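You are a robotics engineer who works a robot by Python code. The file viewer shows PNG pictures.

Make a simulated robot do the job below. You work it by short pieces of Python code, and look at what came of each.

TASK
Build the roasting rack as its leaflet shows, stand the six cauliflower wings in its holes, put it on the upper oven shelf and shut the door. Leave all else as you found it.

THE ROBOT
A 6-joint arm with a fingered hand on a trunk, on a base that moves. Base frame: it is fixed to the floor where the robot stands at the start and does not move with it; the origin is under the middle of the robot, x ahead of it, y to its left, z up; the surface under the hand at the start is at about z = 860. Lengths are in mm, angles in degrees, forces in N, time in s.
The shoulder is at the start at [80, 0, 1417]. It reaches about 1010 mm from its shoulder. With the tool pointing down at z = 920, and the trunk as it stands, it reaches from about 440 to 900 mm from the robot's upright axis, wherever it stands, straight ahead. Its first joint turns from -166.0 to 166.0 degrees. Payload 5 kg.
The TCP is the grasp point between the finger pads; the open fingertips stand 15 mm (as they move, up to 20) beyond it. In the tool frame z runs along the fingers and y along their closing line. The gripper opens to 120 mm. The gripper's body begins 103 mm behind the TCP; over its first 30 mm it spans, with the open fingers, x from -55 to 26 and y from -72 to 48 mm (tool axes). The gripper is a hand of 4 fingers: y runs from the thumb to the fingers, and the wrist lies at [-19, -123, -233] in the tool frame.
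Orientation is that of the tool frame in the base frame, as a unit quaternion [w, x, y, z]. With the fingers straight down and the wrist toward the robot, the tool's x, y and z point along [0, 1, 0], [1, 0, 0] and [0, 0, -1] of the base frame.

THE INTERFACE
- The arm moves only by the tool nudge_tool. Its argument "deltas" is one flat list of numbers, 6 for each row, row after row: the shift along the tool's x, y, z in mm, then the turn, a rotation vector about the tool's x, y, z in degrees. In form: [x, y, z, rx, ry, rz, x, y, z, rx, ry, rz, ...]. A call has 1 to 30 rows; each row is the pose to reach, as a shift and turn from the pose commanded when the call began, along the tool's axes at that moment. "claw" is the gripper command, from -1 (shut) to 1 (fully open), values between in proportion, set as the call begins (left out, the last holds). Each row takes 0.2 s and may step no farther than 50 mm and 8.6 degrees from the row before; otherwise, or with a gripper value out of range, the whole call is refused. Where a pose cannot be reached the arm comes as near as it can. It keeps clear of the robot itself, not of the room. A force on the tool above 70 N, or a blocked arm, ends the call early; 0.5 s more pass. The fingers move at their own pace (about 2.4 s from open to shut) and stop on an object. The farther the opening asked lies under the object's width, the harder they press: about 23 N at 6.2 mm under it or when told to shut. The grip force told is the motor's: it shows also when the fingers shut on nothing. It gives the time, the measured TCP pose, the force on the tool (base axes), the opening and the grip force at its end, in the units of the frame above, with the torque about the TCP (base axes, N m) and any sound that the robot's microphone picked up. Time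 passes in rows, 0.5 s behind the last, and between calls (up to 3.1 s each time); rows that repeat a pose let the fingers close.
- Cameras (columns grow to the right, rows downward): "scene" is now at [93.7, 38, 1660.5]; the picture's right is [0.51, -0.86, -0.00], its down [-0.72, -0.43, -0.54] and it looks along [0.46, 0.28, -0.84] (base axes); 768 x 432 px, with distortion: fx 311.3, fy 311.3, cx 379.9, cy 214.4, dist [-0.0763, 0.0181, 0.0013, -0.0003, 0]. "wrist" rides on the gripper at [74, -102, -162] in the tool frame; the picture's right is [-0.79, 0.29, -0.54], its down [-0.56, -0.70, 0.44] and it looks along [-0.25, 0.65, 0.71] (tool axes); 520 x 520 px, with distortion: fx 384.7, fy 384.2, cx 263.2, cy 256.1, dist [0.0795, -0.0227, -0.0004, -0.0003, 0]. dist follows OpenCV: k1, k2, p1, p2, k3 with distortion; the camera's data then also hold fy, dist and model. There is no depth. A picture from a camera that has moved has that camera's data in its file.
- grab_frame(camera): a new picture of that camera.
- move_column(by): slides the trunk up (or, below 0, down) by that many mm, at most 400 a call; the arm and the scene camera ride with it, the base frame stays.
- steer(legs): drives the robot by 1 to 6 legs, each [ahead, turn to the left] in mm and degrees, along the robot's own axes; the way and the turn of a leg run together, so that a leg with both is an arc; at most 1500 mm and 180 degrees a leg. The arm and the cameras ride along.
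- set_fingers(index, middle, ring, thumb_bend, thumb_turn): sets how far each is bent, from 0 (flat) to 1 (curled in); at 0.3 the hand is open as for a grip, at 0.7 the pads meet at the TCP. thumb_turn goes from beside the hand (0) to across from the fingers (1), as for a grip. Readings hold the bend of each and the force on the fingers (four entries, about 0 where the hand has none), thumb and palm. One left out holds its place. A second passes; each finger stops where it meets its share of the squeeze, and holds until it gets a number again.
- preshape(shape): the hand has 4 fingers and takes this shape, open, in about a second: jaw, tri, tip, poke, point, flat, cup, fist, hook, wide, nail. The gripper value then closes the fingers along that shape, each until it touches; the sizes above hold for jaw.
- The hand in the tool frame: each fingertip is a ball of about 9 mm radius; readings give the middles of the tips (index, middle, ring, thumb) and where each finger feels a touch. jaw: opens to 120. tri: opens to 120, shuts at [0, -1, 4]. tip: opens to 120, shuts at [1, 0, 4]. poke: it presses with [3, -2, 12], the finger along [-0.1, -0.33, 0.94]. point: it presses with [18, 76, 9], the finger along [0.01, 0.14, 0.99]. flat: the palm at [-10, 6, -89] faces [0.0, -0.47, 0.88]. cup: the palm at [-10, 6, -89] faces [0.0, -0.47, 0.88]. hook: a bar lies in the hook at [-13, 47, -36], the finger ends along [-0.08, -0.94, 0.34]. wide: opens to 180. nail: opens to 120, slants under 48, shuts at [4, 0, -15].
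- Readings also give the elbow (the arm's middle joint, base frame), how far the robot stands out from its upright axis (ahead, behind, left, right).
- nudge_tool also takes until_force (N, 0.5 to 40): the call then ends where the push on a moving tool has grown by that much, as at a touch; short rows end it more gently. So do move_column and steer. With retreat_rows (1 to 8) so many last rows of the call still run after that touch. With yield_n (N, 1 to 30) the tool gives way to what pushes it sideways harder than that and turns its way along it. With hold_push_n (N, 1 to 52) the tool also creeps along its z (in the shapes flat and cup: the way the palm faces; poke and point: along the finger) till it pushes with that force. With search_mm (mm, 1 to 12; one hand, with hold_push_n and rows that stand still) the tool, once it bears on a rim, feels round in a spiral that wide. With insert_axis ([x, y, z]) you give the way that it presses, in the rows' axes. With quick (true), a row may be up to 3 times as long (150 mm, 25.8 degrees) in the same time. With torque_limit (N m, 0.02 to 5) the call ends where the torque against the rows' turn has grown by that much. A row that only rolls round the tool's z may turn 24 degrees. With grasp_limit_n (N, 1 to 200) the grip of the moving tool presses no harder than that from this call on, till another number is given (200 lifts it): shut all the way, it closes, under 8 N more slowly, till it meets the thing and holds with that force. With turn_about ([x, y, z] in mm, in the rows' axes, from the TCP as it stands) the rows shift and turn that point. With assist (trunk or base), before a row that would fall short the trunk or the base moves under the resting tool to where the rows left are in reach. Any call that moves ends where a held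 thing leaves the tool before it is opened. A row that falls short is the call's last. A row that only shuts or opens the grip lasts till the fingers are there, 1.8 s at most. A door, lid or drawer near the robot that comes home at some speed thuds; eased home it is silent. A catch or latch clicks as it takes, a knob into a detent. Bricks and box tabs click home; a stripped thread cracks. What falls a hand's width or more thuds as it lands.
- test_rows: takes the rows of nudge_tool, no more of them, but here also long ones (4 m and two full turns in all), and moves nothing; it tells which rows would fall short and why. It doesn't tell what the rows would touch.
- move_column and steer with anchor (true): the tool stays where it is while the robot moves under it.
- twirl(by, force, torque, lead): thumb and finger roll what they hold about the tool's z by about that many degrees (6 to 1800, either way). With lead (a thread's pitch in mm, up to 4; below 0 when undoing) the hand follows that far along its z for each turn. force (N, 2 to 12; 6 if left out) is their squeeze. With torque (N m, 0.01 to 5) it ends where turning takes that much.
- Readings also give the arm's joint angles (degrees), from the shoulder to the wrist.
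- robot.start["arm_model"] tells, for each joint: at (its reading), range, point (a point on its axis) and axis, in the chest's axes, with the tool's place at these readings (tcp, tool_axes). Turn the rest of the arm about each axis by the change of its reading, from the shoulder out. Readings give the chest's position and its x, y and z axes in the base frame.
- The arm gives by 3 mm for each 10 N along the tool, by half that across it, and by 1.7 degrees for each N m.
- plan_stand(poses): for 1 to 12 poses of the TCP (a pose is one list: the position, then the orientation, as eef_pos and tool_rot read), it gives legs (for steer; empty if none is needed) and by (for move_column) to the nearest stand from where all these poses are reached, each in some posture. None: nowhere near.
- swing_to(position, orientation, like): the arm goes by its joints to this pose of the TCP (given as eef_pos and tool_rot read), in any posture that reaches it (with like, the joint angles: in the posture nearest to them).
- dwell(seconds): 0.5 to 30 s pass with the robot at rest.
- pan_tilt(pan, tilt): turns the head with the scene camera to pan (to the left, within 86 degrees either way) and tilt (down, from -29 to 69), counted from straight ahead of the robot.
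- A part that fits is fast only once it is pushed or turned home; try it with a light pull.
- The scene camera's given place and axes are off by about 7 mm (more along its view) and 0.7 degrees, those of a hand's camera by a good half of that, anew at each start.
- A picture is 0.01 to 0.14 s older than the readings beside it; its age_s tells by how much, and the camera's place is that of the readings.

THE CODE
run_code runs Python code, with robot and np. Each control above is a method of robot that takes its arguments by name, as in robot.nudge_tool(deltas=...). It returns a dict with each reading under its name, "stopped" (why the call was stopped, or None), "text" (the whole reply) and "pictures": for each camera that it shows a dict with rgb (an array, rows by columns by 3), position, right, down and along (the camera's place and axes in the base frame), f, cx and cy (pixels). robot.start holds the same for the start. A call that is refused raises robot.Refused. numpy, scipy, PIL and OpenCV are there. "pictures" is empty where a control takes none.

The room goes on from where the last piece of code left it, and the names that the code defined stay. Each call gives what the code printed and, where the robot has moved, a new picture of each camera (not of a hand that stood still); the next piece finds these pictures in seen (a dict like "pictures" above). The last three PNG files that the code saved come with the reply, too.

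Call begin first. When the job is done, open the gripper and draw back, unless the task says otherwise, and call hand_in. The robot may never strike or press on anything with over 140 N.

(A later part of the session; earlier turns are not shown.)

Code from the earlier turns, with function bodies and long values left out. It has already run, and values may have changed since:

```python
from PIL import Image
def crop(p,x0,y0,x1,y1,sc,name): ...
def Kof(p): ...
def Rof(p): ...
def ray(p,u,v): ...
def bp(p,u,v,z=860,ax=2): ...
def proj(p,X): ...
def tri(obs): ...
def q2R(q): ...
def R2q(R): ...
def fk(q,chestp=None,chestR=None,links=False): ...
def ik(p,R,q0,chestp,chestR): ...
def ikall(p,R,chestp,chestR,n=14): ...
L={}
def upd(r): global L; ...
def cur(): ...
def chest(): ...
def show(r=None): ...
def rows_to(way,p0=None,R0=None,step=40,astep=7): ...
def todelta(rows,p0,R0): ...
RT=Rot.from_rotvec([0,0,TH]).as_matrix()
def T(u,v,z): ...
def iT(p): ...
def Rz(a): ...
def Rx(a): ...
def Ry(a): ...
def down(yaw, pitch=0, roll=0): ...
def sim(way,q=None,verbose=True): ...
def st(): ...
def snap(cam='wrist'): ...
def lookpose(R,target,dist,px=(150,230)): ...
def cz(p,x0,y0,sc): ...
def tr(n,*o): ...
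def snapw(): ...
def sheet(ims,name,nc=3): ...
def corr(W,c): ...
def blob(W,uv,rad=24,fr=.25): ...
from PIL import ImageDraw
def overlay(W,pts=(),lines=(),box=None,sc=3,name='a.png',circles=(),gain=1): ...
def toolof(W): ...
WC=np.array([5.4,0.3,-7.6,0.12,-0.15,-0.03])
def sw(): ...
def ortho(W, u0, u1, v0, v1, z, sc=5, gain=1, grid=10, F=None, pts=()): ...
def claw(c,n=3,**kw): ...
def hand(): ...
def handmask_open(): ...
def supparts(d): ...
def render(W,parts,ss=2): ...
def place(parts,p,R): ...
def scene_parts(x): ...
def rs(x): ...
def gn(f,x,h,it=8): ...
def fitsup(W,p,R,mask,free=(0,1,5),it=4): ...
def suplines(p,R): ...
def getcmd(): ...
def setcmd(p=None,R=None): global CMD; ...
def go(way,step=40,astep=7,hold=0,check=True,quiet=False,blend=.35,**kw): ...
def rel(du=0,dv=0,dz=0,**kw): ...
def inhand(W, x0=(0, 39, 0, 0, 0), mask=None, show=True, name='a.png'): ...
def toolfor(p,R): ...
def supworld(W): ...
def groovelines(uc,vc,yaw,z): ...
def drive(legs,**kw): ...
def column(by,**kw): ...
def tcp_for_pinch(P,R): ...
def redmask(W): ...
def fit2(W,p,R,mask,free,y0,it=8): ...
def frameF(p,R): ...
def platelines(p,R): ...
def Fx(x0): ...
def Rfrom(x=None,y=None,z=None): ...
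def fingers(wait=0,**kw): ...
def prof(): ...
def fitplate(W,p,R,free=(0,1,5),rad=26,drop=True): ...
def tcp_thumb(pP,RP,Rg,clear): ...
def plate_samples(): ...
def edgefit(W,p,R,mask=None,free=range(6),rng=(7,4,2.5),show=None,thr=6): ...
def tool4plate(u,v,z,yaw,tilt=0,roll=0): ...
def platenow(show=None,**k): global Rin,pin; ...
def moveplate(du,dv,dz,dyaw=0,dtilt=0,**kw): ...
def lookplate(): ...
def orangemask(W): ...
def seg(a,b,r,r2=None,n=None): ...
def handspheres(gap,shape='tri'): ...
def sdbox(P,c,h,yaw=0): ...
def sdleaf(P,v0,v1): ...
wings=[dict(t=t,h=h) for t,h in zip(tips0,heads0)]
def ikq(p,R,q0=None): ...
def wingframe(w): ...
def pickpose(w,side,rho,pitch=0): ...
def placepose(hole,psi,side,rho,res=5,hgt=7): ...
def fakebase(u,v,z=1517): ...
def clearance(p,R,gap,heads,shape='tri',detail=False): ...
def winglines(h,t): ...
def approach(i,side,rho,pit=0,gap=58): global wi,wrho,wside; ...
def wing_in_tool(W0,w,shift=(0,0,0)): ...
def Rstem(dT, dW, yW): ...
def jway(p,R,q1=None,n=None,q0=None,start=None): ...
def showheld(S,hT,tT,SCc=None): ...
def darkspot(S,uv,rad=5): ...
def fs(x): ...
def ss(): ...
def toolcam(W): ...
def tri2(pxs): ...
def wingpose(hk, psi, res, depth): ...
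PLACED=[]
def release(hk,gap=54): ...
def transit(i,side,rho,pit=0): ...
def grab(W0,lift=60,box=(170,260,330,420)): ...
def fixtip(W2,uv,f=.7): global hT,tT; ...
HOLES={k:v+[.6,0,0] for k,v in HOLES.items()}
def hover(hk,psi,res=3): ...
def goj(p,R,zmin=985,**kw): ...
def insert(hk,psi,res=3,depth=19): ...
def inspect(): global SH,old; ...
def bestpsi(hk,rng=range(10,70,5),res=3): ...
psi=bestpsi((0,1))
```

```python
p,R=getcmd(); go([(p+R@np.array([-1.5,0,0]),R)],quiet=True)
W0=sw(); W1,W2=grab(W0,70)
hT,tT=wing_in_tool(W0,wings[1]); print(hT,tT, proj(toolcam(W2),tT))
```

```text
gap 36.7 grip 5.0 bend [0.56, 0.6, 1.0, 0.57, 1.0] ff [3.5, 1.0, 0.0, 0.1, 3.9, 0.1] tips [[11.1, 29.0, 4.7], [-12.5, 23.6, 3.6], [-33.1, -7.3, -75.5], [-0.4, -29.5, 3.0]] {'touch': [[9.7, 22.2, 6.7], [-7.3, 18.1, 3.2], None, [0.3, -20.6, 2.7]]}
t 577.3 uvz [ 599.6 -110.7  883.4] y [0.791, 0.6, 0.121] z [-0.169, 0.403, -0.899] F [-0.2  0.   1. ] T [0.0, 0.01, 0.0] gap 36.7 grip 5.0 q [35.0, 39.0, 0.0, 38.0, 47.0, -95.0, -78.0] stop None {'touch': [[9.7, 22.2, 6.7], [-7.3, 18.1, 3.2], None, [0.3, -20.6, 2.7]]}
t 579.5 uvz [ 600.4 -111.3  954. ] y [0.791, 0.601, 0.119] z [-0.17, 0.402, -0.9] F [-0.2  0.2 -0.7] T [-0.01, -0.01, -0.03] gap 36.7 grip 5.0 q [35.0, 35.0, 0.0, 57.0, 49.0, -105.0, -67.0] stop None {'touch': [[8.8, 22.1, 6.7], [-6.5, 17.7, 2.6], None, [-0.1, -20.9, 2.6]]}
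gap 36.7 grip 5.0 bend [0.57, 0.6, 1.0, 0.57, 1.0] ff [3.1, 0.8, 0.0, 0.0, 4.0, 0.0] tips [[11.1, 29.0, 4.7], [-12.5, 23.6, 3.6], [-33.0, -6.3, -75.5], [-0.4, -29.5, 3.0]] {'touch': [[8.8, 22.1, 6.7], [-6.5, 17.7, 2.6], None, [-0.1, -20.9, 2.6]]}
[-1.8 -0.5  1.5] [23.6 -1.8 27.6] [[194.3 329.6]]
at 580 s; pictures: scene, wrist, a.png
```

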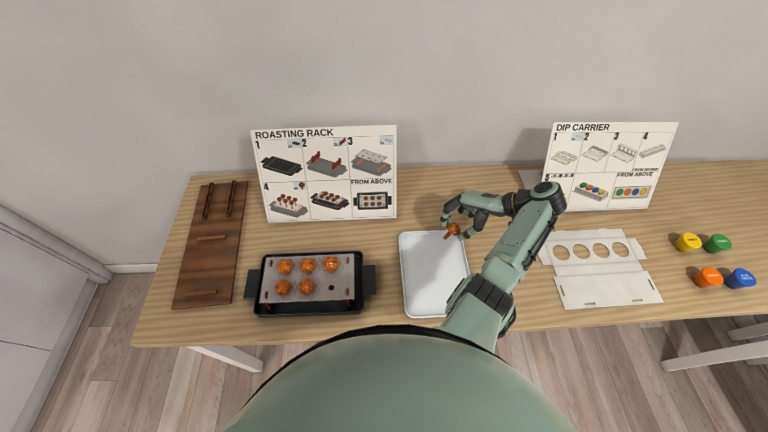

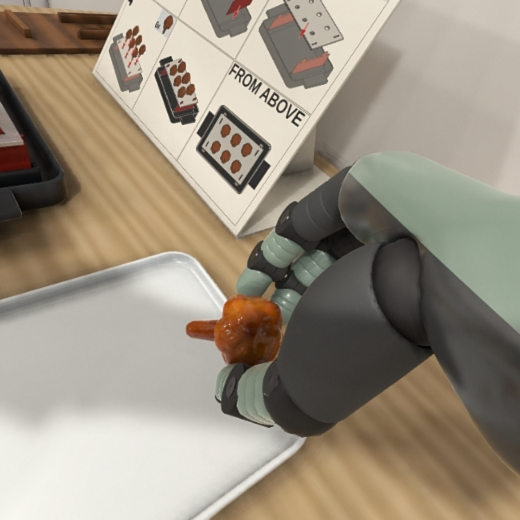

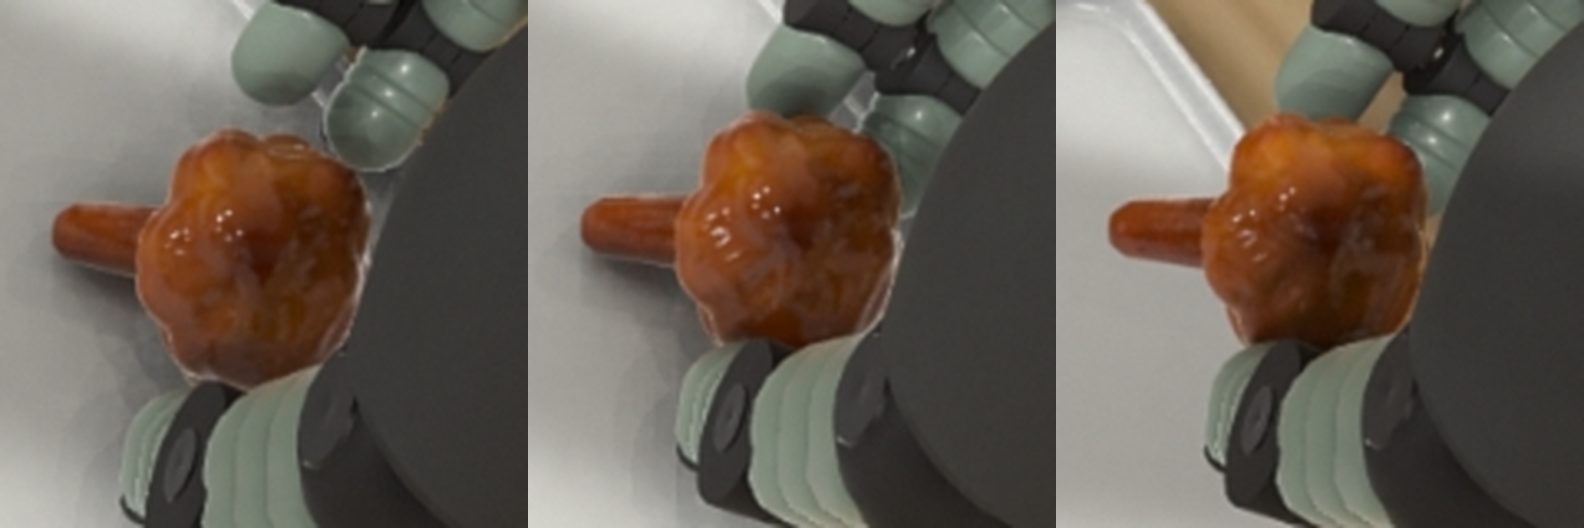

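```python
rel(0,0,55,step=15,hold=1)
hT=hT+np.array([0,2.5,0]); fixtip(W2,(194.3,329.4))
W3=sw(); S=ss()
p,R=W3['tp'],W3['tR']
i1=overlay(W3,lines=winglines(p+R@hT,p+R@tT),box=(160,250,320,410),sc=4.5,name=None)
u,v=proj(S,p)[0].astype(int)
i2=overlay(S,lines=winglines(p+R@hT,p+R@tT),box=(u-36,v-36,u+36,v+36),sc=10,name=None)
sheet([i1,i2],'a.png',2)
print(hT,tT)
psi=bestpsi((0,2))
```

```text
t 580.8 uvz [ 598.9 -110.7 1007.9] y [0.791, 0.601, 0.119] z [-0.17, 0.402, -0.9] F [ 0.4 -1.1 -0.1] T [0.03, 0.02, -0.02] gap 37.8 grip 4.6 q [35.0, 35.0, 0.0, 66.0, 51.0, -111.0, -59.0] stop None {'touch': [[9.2, 21.9, 6.8], [-6.9, 17.4, 1.7], None, [0.6, -20.8, 2.8]]}
tip shift [ 0.   0.1 -0. ]
[-1.8  2.1  1.5] [23.7 -1.7 27.6]
[(2.9, 10), (5.1, 15), (5.4, 20), (5.8, 25), (6.7, 30), (5.2, 35), (2.9, 40), (1.1, 45), (-0.5, 50), (-2.0, 55), (-2.9, 60), (-3.1, 65)]
at 581 s; pictures: scene, wrist, a.png
```

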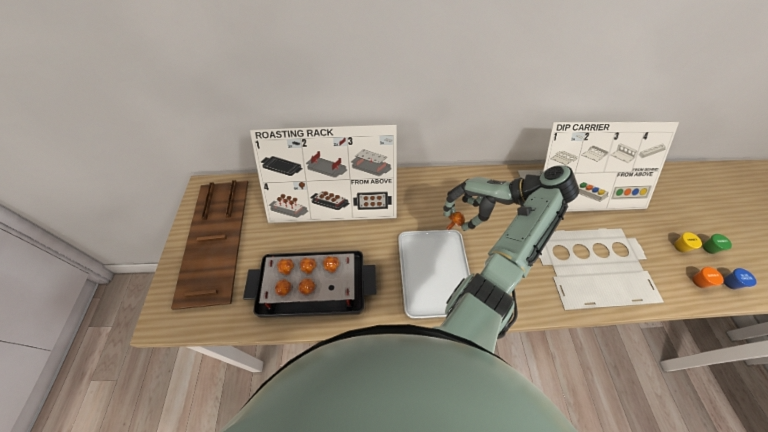

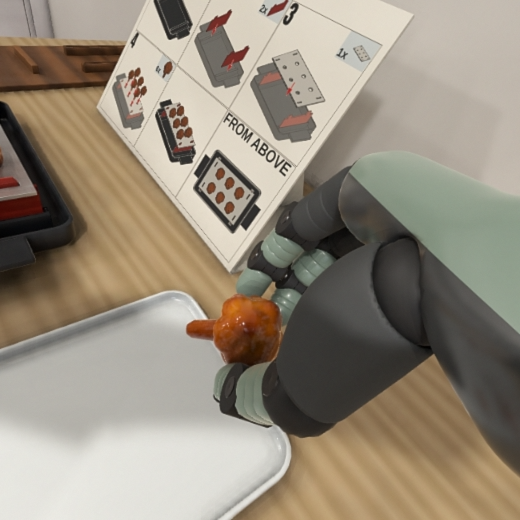

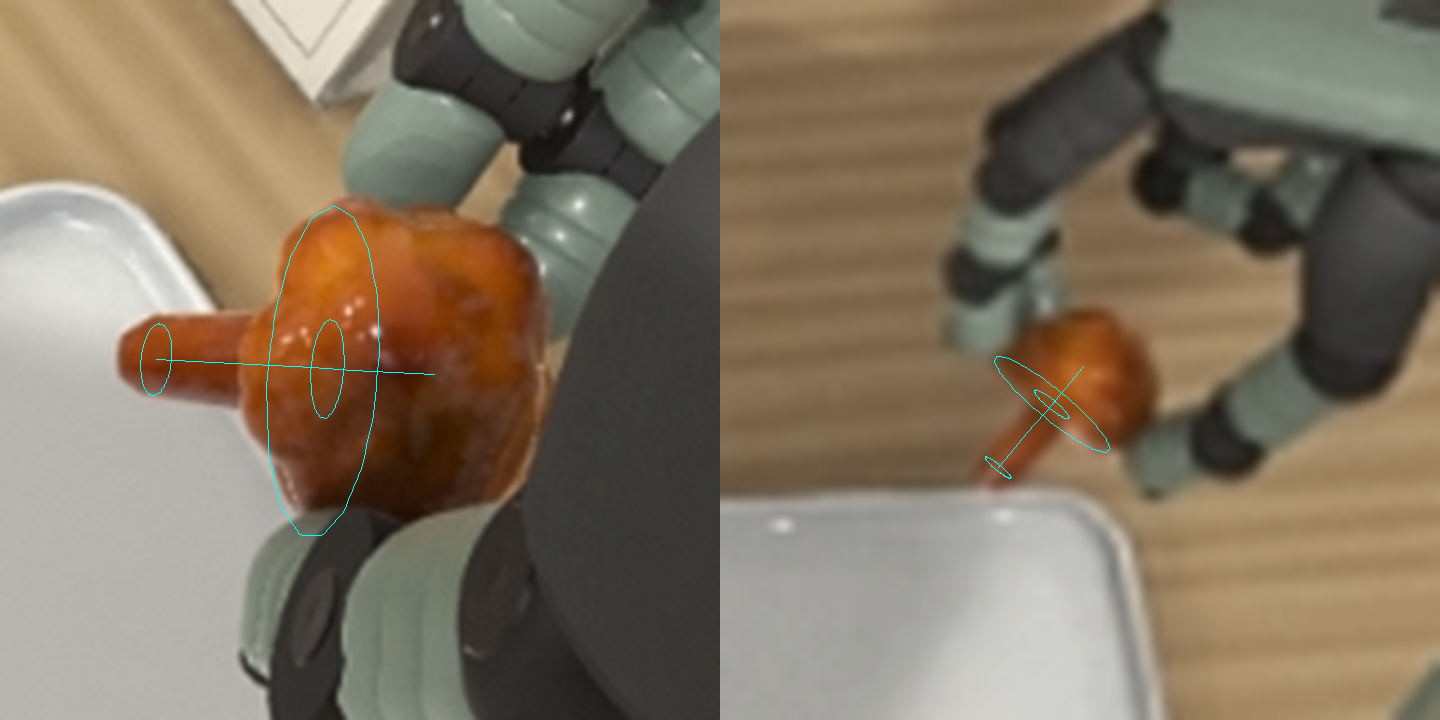

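```python
for d in (-80,-55,-9,19):
    p,R=wingpose((0,2),30,3,d); print(d,iT(p),ikq(p,R))
p,R=wingpose((0,2),30,3,-80)
print(sim([(p,R)]))
print(L['chest position'], L['robot x, y, heading'])
```

```text
-80 [ 464.3  238.4 1034.7] [-54.1 -19.    0.  137.8 -44.  -79.8  -4.7]
-55 [ 463.6  239.6 1009.7] [-54.5 -20.4   0.  134.3 -44.9 -76.5  -1. ]
-9 [462.4 241.6 963.7] [-55.1 -22.    0.  127.4 -47.  -71.1   5.7]
19 [461.7 242.9 935.8] [-55.4 -22.4   0.  123.  -48.5 -68.1   9.8]
sim err 0.0 qend [-54.1 -19.    0.  137.8 -44.  -79.8  -4.7] min elbow/wrist z [1068.7 1209. ] n 10
(1.0382308463927055e-11, array([[  33.4,   26.5,    0. ,   83.7,   49.9, -110.2,  -55.4],
       [  30.8,   18.9,    0. ,   98. ,   47.4, -108.3,  -53. ],
       [  27.5,   11.7,    0. ,  110.2,   43.6, -105.2,  -51.7],
       [  22.9,    4.8,    0. ,  120.5,   38.3, -100.9,  -50.7],
       [  16.6,   -2.1,    0. ,  129.2,   31.4,  -95.1,  -49.5],
       [   7.7,   -8.9,    0. ,  135.9,   22.2,  -87.6,  -46.7],
       [  -4.5,  -15. ,    0. ,  140.3,    9.5,  -79.5,  -40.6],
       [ -20.3,  -19.3,    0. ,  142.1,   -7.6,  -73.6,  -29.4],
       [ -37.9,  -20.7,    0. ,  141.2,  -27. ,  -73.9,  -15.5],
       [ -54.1,  -19. ,    0. ,  137.8,  -44. ,  -79.8,   -4.7]]))
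[19.4, 148.6, 1476.9] [21.9, 148.5, -1.3]
at 581 s; pictures: none, as the robot has not moved
```

```python
drive([[-90,10]])
for d in (-80,19):
    p,R=wingpose((0,2),30,3,d); print(d,iT(p),ikq(p,R))
psi=30
W=hover((0,2),psi)
```

```text
base uv [-53.1 151.3] head 1.0 None
-80 [ 464.3  238.4 1034.7] [-28.5 -10.    0.  130.8 -33.3 -72.8 -17. ]
19 [461.7 242.9 935.8] [-29.5 -13.9   0.  116.9 -38.8 -58.9  -4.7]
{'plate': 5.2, 'tabs': 13.1, 'w2': 21.9, 'w3': 7.3, 'w4': 7.6}
t 587.0 uvz [461.3 242.4 963.4] y [0.865, 0.49, 0.109] z [0.395, -0.531, -0.75] F [-0.2  0.9 -0.3] T [0.0, 0.01, -0.02] gap 36.5 grip 5.2 q [-29.0, -13.0, 0.0, 121.0, -37.0, -62.0, -8.0] stop None {'touch': [[9.6, 21.9, 7.1], [-8.9, 16.8, 3.0], None, [-0.1, -21.0, 2.8]]}
gap 36.5 grip 5.2 bend [0.57, 0.6, 1.0, 0.58, 1.0] ff [3.4, 0.9, 0.0, 0.1, 4.8, 0.0] tips [[12.2, 27.1, 5.3], [-12.5, 23.6, 3.6], [-32.7, -5.2, -77.2], [0.1, -29.2, 3.3]] {'touch': [[9.6, 21.9, 7.1], [-8.9, 16.8, 3.0], None, [-0.1, -21.0, 2.8]]}
at 587 s; pictures: scene, wrist, a.png
```

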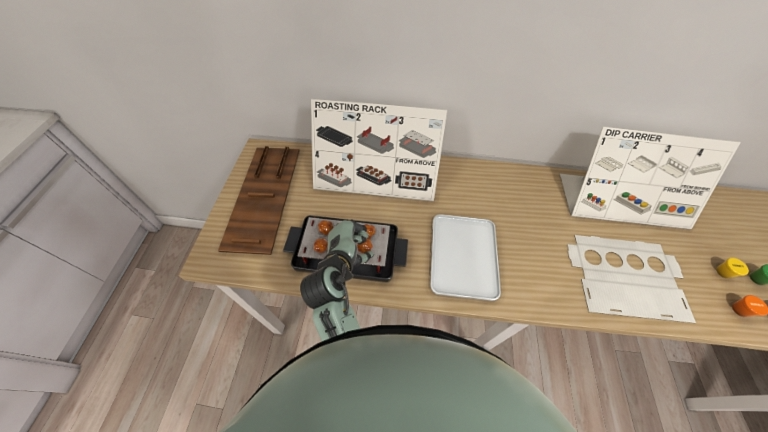

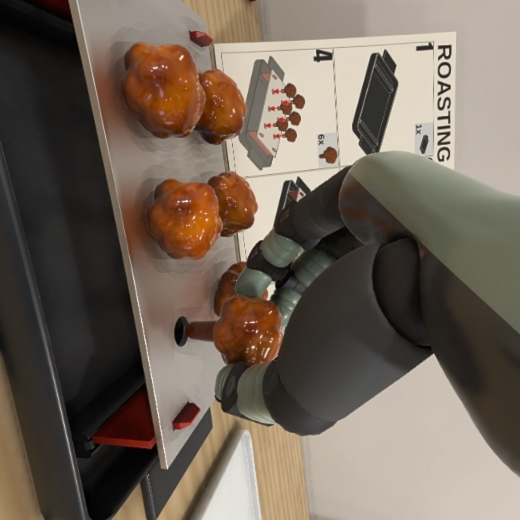

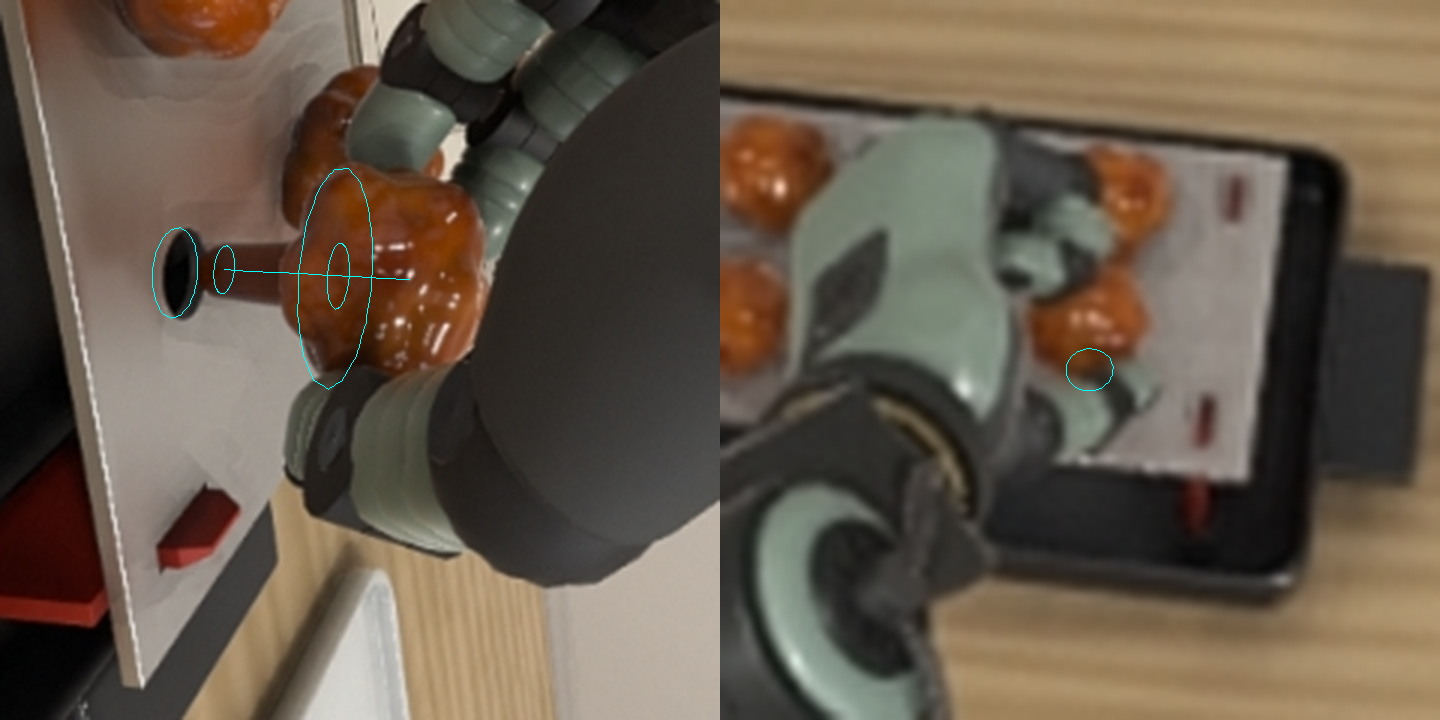

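```python
if insert((0,2),psi)>9: release((0,2),50)
st()
```

```text
gap 35.0 grip 6.4 bend [0.57, 0.61, 1.0, 0.58, 1.0] ff [4.2, 1.2, 0.0, 0.0, 5.5, 0.0] tips [[11.1, 27.5, 5.0], [-12.3, 22.9, 3.6], [-32.7, -5.2, -77.2], [0.8, -29.0, 3.3]] {'touch': [[10.8, 22.7, 8.6], [-8.0, 16.6, 3.1], None, [0.6, -21.7, 2.1]]}
tip depth 15.8 stopped in row 12: the force on the tool changed by as much as was asked; the commanded pose now lies on the row's line, as far along as the tool got
gap 48.9 grip 0.1 bend [0.53, 0.53, 0.96, 0.54, 1.0] ff [0.1, 0.1, 0.0, 0.0, 0.0, 0.1] tips [[10.5, 34.2, 5.1], [-10.6, 33.5, 4.8], [-33.2, -8.3, -66.9], [0.4, -34.9, 3.6]] {}
t 593.0 uvz [ 462.8  243.1 1010.8] y [0.865, 0.492, 0.097] z [0.39, -0.537, -0.749] F [-0.3  0.1 -0.4] T [0.01, -0.03, -0.01] gap 49.2 grip 0.2 q [-30.0, -11.0, 0.0, 128.0, -35.0, -70.0, -14.0] stop None
at 593 s; pictures: scene, wrist, b.png
```

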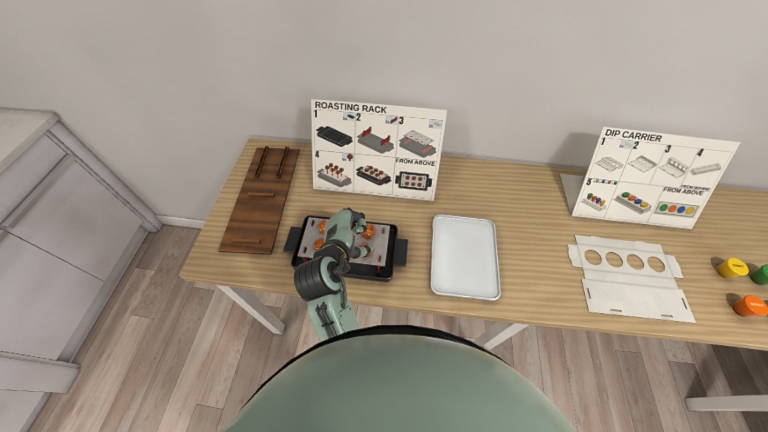

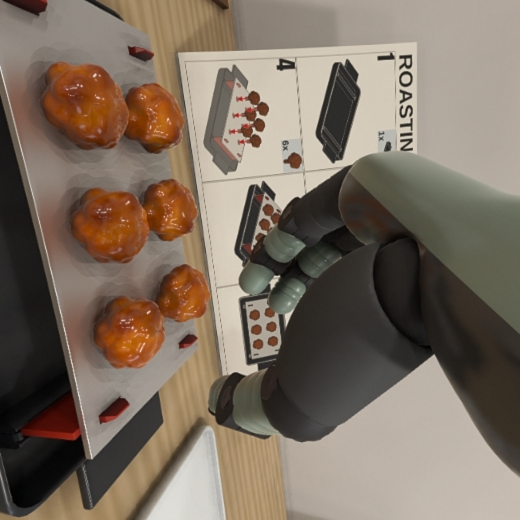

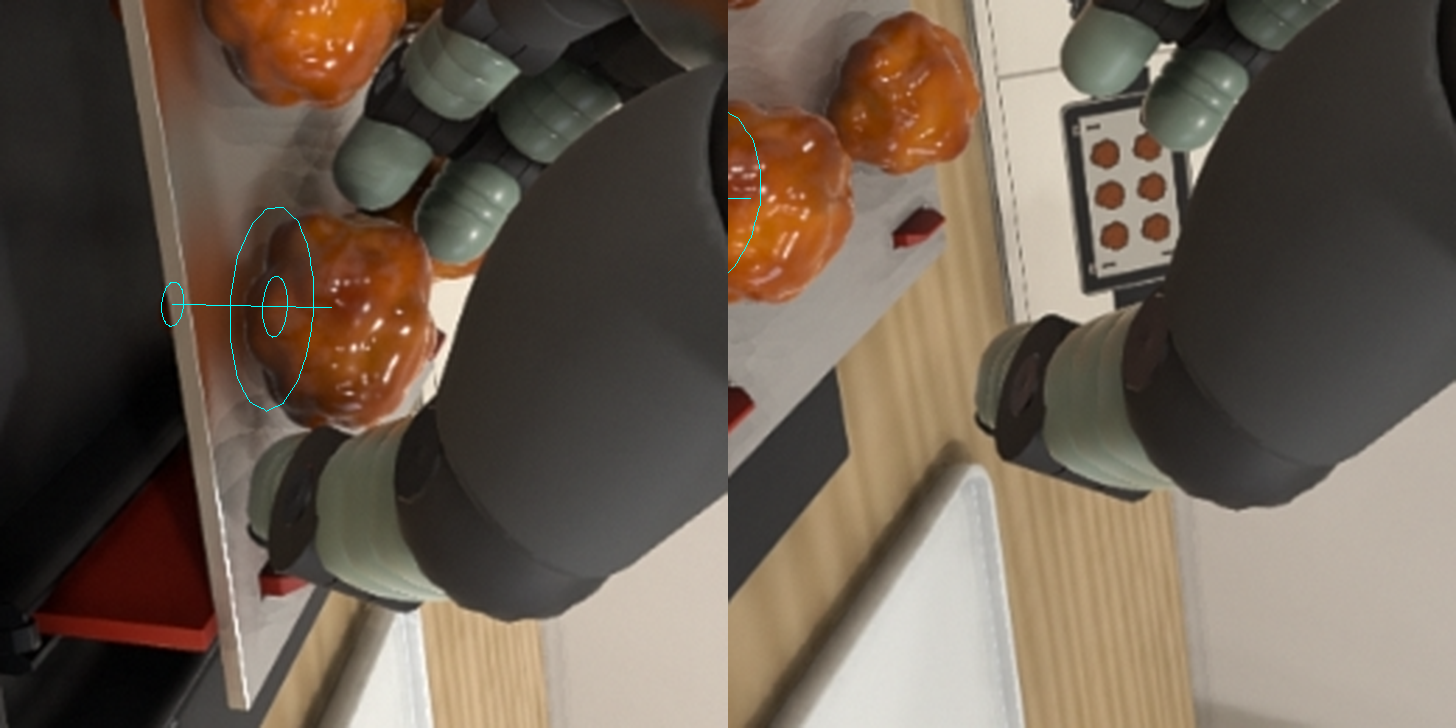

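```python
rel(-30,0,40,quiet=True)
drive([[-400,0]])
column(-150)
R=down(0,46,0); p=lookpose(R,T(405,300,885),350,(150,230)); print(iT(p),ikq(p,R))
goj(p,R,zmin=850)
W=sw(); Wside=W
Image.fromarray(W['rgb']).resize((1300,1300),Image.LANCZOS).save('a.png')
```

```text
base uv [-452.4  143.6] head 0.7 None
chest z 1329.2 None
[244.9 220.5 894. ] [ -8.2  -1.3   0.  105.5 -23.2 -23.   22.6]
t 600.8 uvz [243.6 220.3 895.4] y [0.695, -0.003, 0.719] z [0.719, 0.001, -0.695] F [ 0.   0.2 -0.3] T [0.04, -0.02, 0.02] gap 49.2 grip 0.1 q [-8.0, -2.0, 0.0, 106.0, -22.0, -23.0, 22.0] stop None
at 601 s; pictures: scene, wrist, a.png
```

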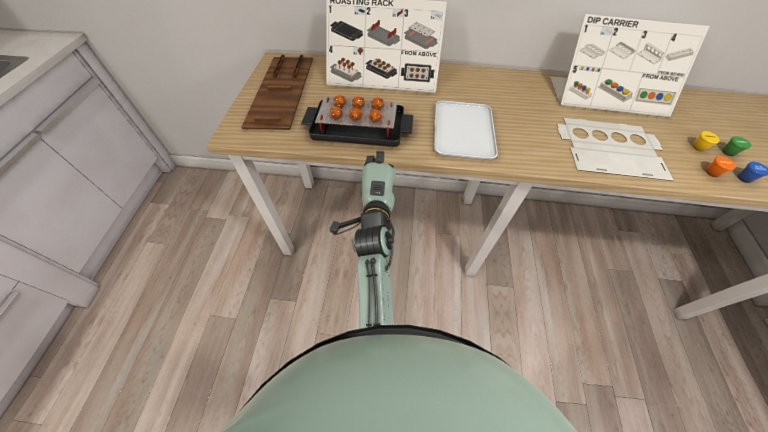

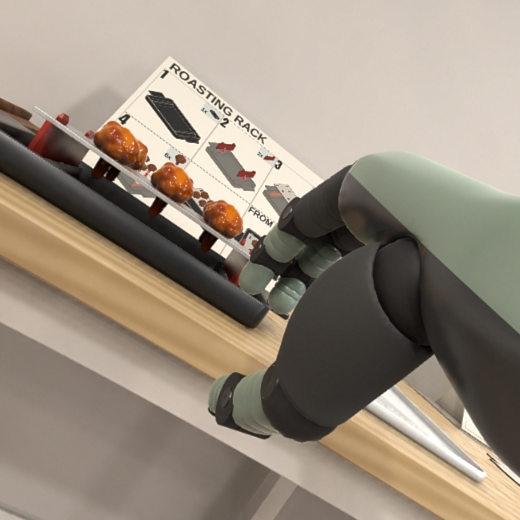

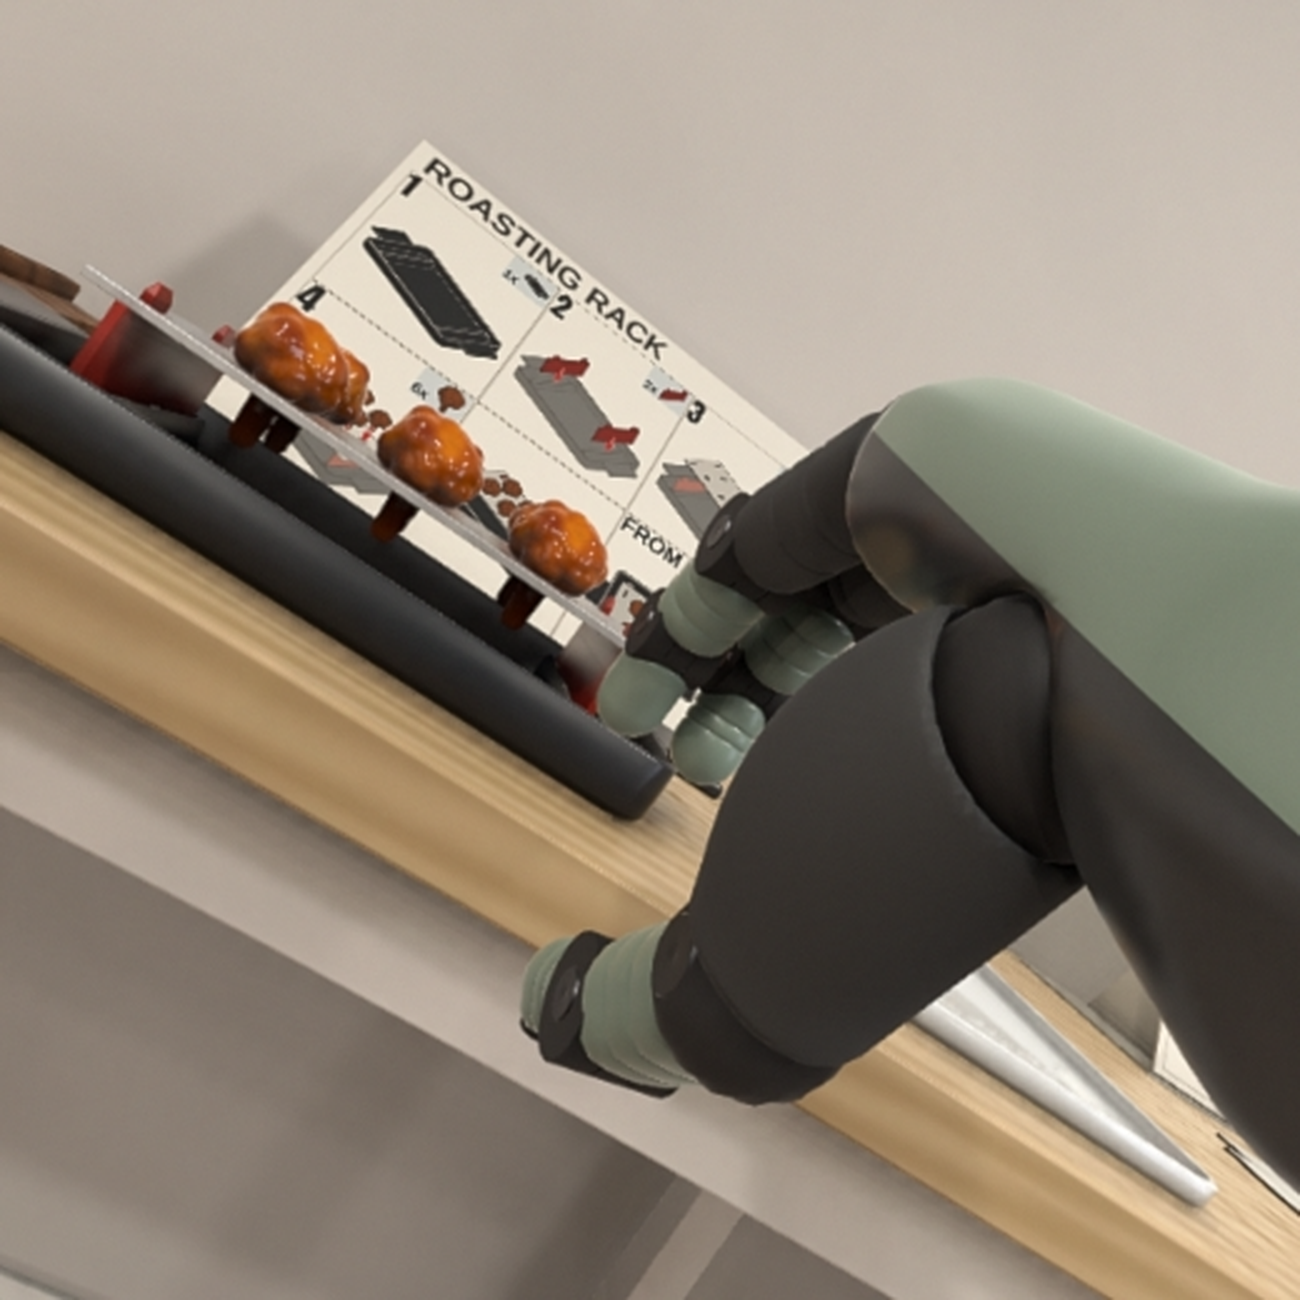

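```python
R=down(0,50,0); p=lookpose(R,T(450,140,885),340,(150,230)); print(iT(p),ikq(p,R))
go([(p,R)],hold=1)
Wtab=sw()
def rectify(W,ax,val,a0,a1,b0,b1,sc=4,gain=1.5,grid=10,name=None,F=None):
    # view of a vertical plane (table frame): ax='u' -> plane u=val, columns = -v ; ax='v' -> plane v=val, columns = u
    import cv2
    A=np.arange(a0,a1,np.sign(a1-a0)/sc);B=np.arange(b1,b0,-1/sc);AA,BB=np.meshgrid(A,B)
    P=np.stack([np.full_like(AA,val),AA,BB],-1) if ax=='u' else np.stack([AA,np.full_like(AA,val),BB],-1)
    P=P.reshape(-1,3)@RT.T
    uv=np.concatenate([proj(W,P[i:i+200000]) for i in range(0,len(P),200000)]).reshape(AA.shape+(2,)).astype(np.float32)
    im=cv2.remap(W['rgb'],uv[...,0],uv[...,1],cv2.INTER_CUBIC);im=np.clip(255*(im/255.)**(1/gain),0,255).astype(np.uint8)
    im=Image.fromarray(im);d=ImageDraw.Draw(im)
    for a in np.arange(np.ceil(min(a0,a1)/grid)*grid,max(a0,a1),grid):
        x=abs(a-a0)*sc;d.line([(x,0),(x,8)],fill=(0,255,255));d.text((x+2,8),str(int(a)),fill=(0,255,255))
        for b in np.arange(np.ceil(b0/grid)*grid,b1,grid): y=(b1-b)*sc;d.ellipse([x-1,y-1,x+1,y+1],fill=(0,255,255))
    for b in np.arange(np.ceil(b0/grid)*grid,b1,grid): d.text((2,(b1-b)*sc-5),str(int(b)),fill=(0,255,255))
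    if name: im.save(name)
    return im
from PIL import ImageDraw
print(T(1,0,0),RT@np.array([1,0,0]), iT(Wtab['position']))
rectify(Wtab,'u',448,240,90,820,960,sc=8,name='a.png')
```

```text
[299.7  60.7 882.1] [ 14.7   6.5   0.   91.5  52.5 -17.7 -51.8]
t 602.4 uvz [299.4  61.2 883. ] y [0.642, -0.002, 0.767] z [0.767, 0.006, -0.642] F [-1.   0.1 -0.5] T [-0.0, -0.01, 0.0] gap 49.2 grip 0.0 q [15.0, 6.0, 0.0, 92.0, 53.0, -18.0, -52.0] stop None 
[1.  0.1 0. ] [1.  0.1 0. ] [101.6 131.  911.6]
at 602 s; pictures: scene, wrist, a.png
```

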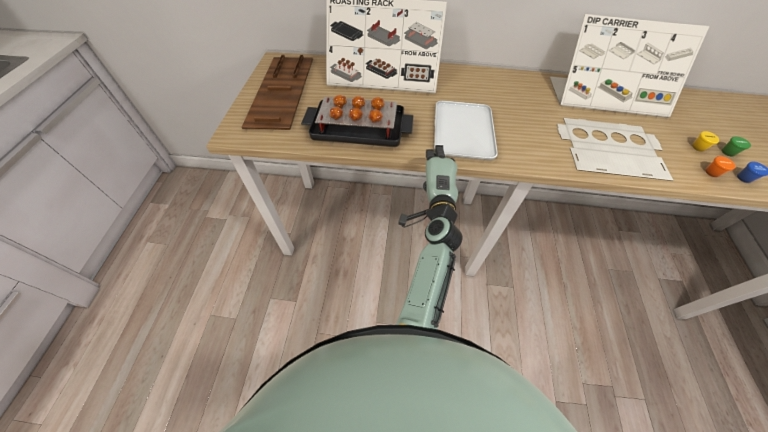

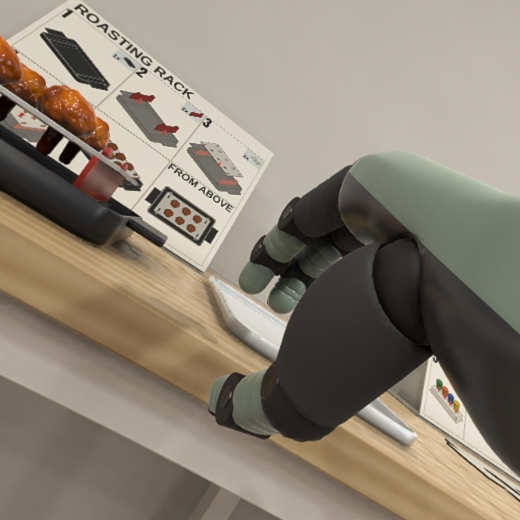

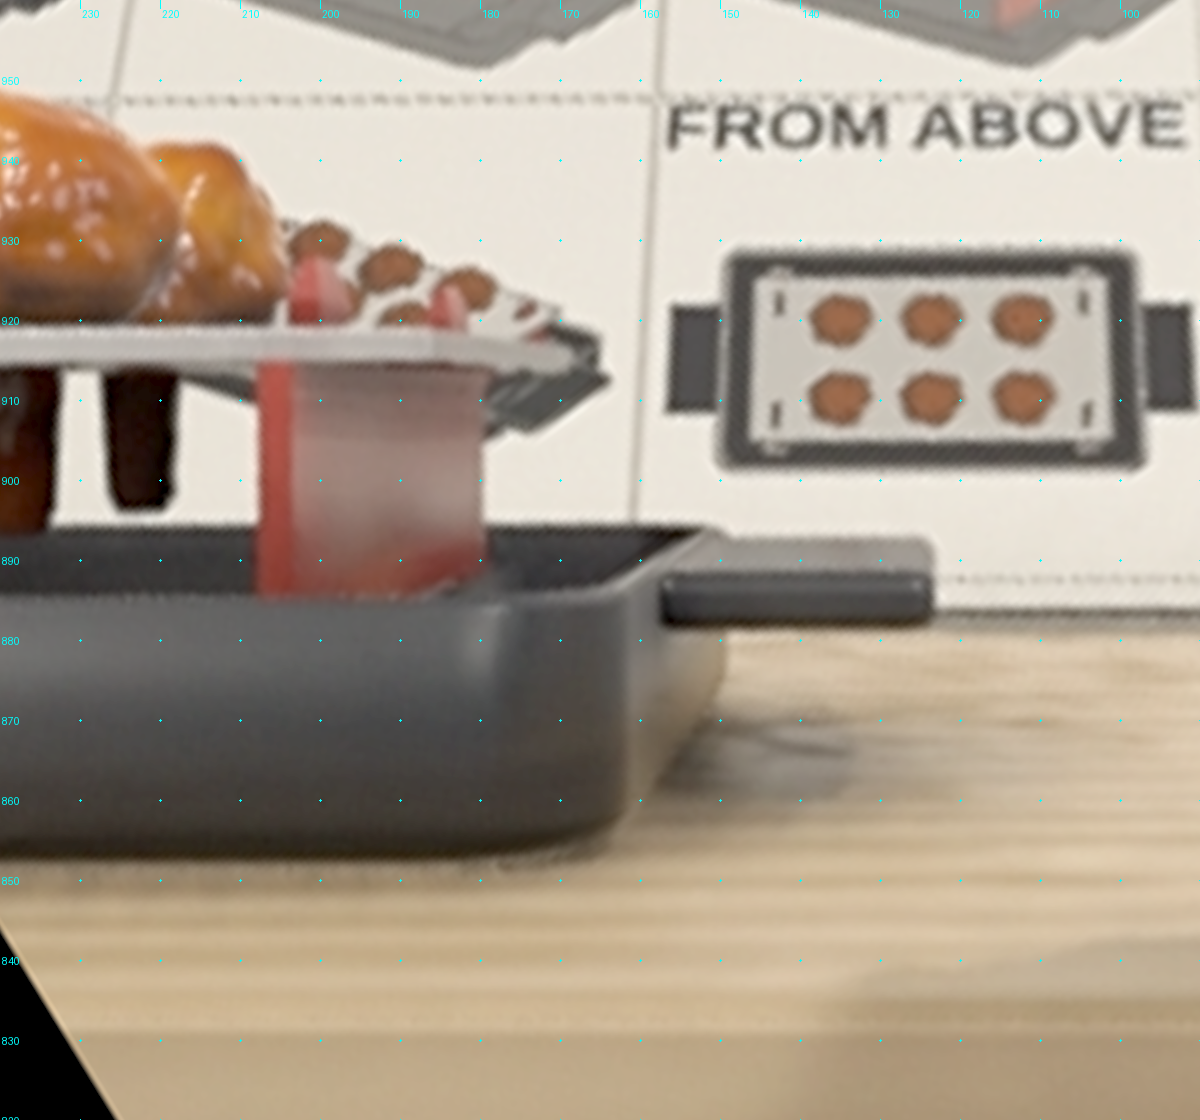

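```python
R=down(0,25,0); goj(T(40,144,900),R,zmin=850)
column(100)
drive([[0,120]])
upd(robot.pan_tilt(pan=0,tilt=28))
S=ss(); Sov0=S
Image.fromarray(S['rgb']).resize((1536,864),Image.LANCZOS).save('a.png')
```

```text
t 604.1 uvz [ 96.7 126.2 895.7] y [0.863, -0.003, 0.506] z [0.506, -0.001, -0.863] F [ 0.1 -0.1  0.4] T [-0.0, -0.02, 0.02] gap 49.2 grip 0.0 q [10.0, -17.0, 0.0, 131.0, 11.0, -48.0, -11.0] stop None {'out of reach, approached as far as the arm can': "row 6 (row 6: the arm would meet the robot's body; short by 20.0 mm and 2.0 degrees)"}
chest z 1426.3 None
base uv [-448.8  143.3] head 120.4 None
at 613 s; pictures: scene, wrist, a.png
```

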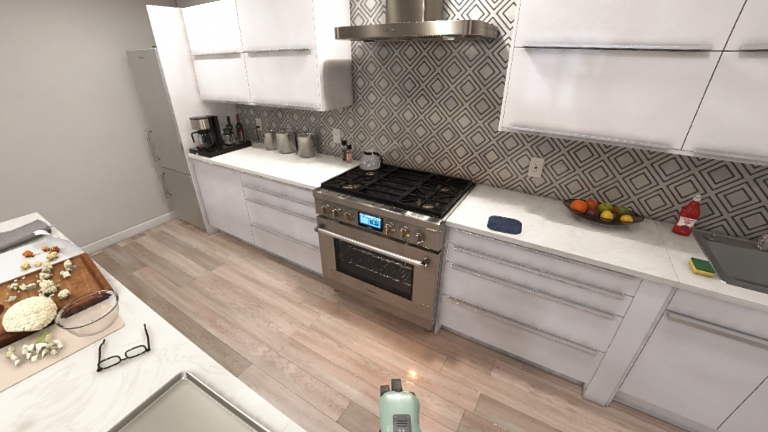

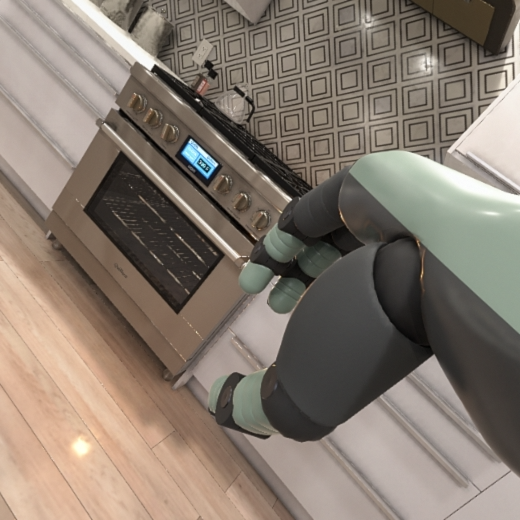

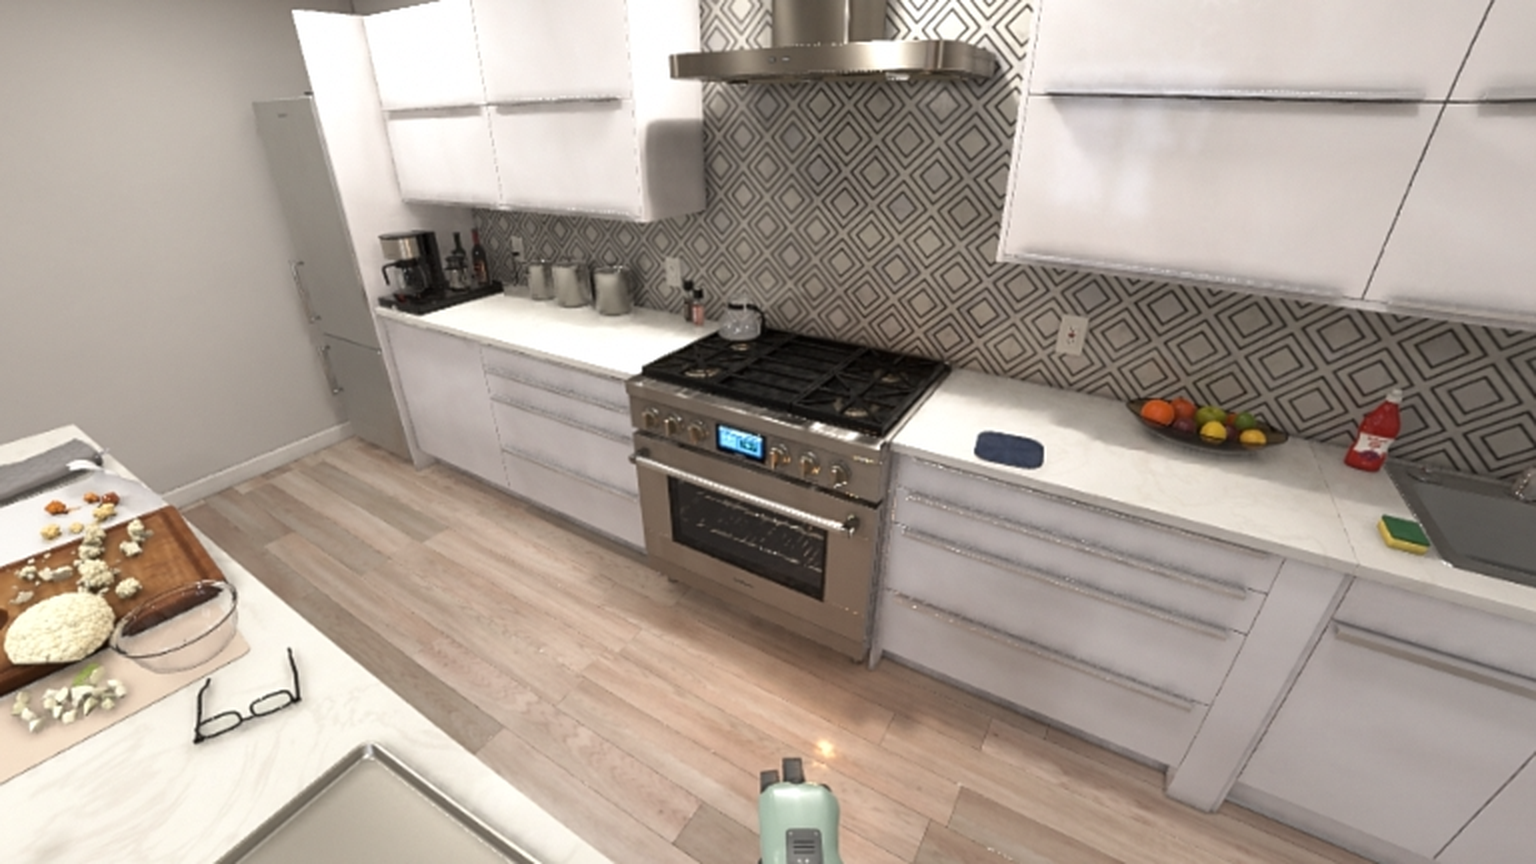

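```python
upd(robot.pan_tilt(pan=60,tilt=50)); Si=ss()
Image.fromarray(Si['rgb']).resize((1536,864),Image.LANCZOS).save('a.png')
```

```text
at 615 s; pictures: scene, wrist, a.png
```

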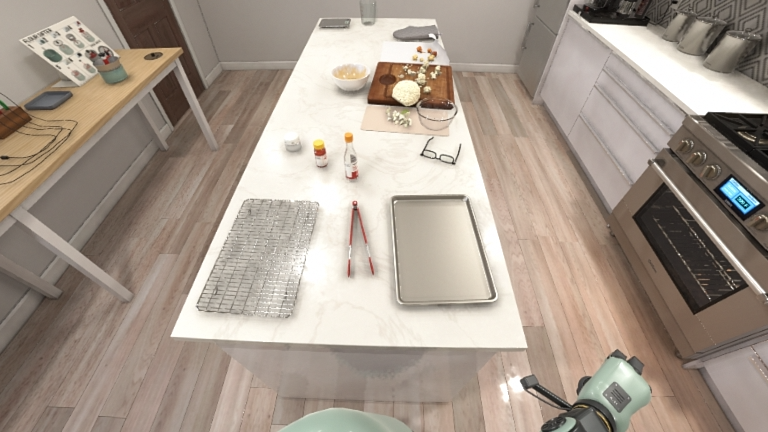

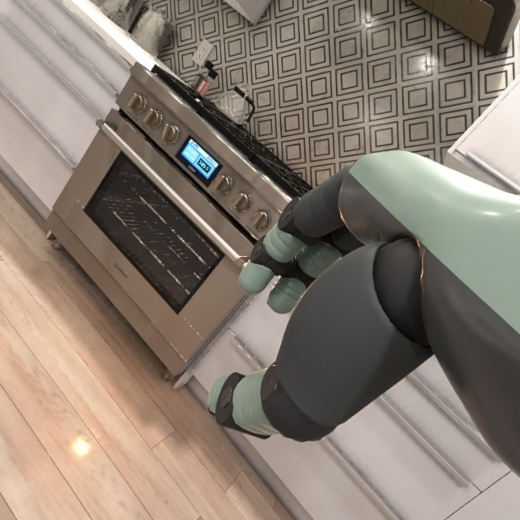

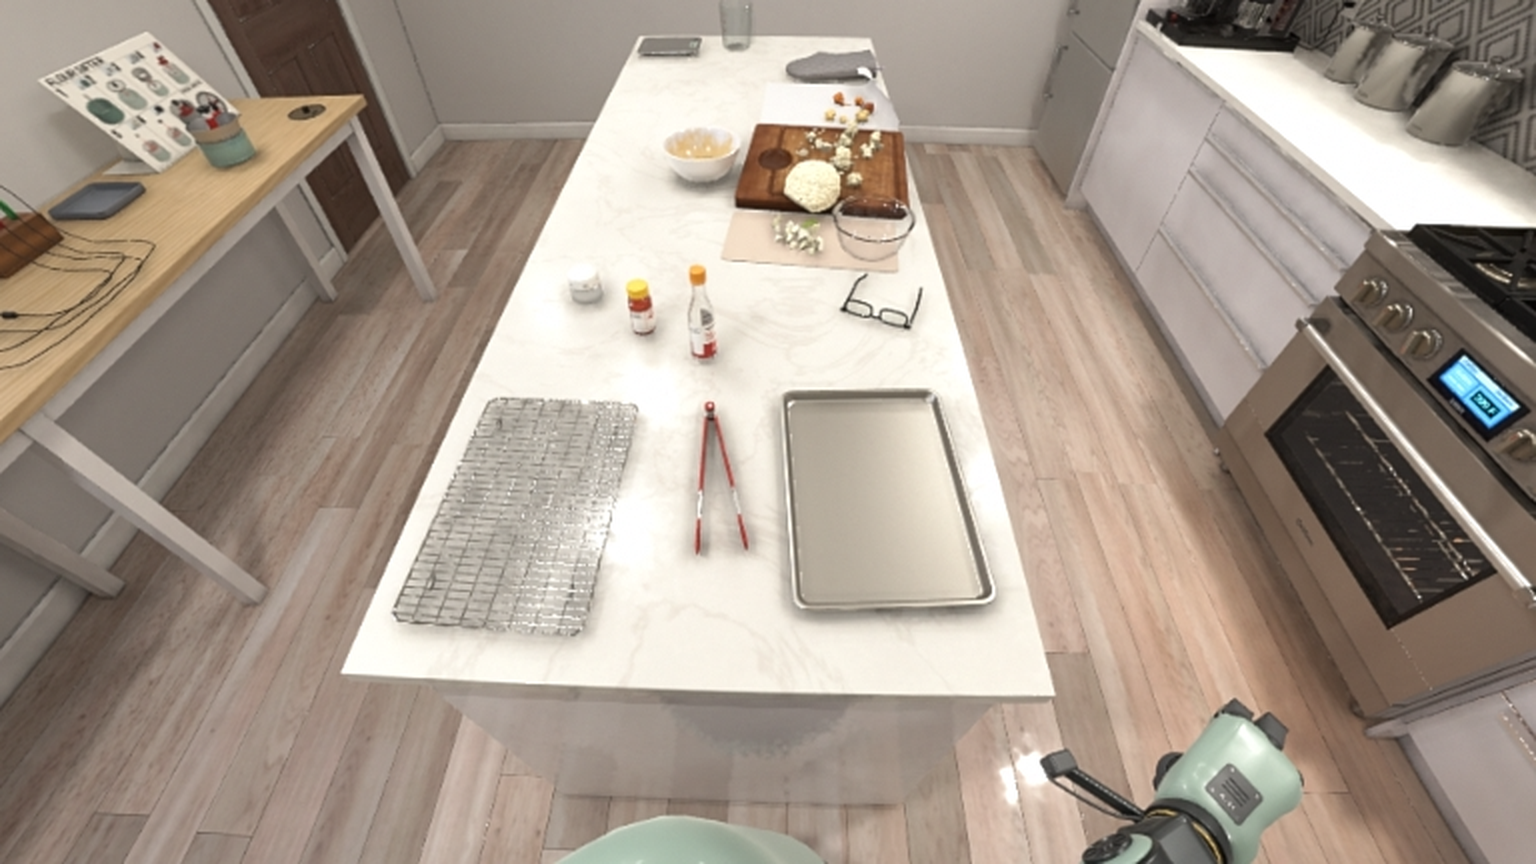

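```python
for z in (900,920):
    print(z,[iT(bp(Si,u/2,v/2,z)) for u,v in [(1054,695),(342,673),(871,39),(637,37)]])
print('floor island',[iT(bp(Si,u/2,v/2,0)) for u,v in [(905,804),(556,797)]])
tr('glasses',(Si,911/2,328/2),(Sov0,297/2,703/2))
tr('isl far corner',(Si,871/2,39/2),(Sov0,74/2,425/2))
print('oven feet',iT(bp(Si,1226/2,472/2,0)),iT(bp(Si,1358/2,716/2,0)),iT(bp(Sov0,858/2,663/2,0)),iT(bp(Sov0,675/2,584/2,0)))
tr('handle L',(Sov0,636/2,459/2),(Wtab and corr(seen['wrist'],WC),99,122))
tr('handle R',(Sov0,851/2,528/2),(corr(seen['wrist'],WC),244,261))
print('cab toe',iT(bp(Sov0,1210/2,812/2,0)),iT(bp(Sov0,1170/2,796/2,0)),iT(bp(Sov0,874/2,668/2,0)))
print(iT(Si['position']),L['stands out'])
```

```text
900 [array([-798.1,  533.4,  900. ]), array([-823.9, -360.6,  900. ]), array([-3207.3,   610. ,   900. ]), array([-3217.6,  -290.1,   900. ])]
920 [array([-792. ,  523.9,  920. ]), array([-817.2, -347.2,  920. ]), array([-3139.5,   598.5,   920. ]), array([-3149.5,  -278.5,   920. ])]
floor island [array([-821.3,  522.8,    0. ]), array([-837.6, -314.5,    0. ])]
glasses [-1398.4   436.9   973.3] [0.6, 0.7]
isl far corner [-3155.2   602.6   911.6] [0.6, 0.7]
oven feet [-1805.2  1817.6     0. ] [-986.3 1790.2    0. ] [-985.7 1772.4    0. ] [-1787.1  1787.5     0. ]
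handle L [-1806.2  1636.5   655.4] [2.1, 4.3]
handle R [-1020.6  1644.6   656.5] [1.5, 2.5]
cab toe [  99.8 1742.1    0. ] [  -3.  1742.3    0. ] [-928.5 1778.7    0. ]
[-563.  163. 1680.] [598.0, 296.0, 338.0, 338.0]
at 615 s; pictures: none, as the robot has not moved
```

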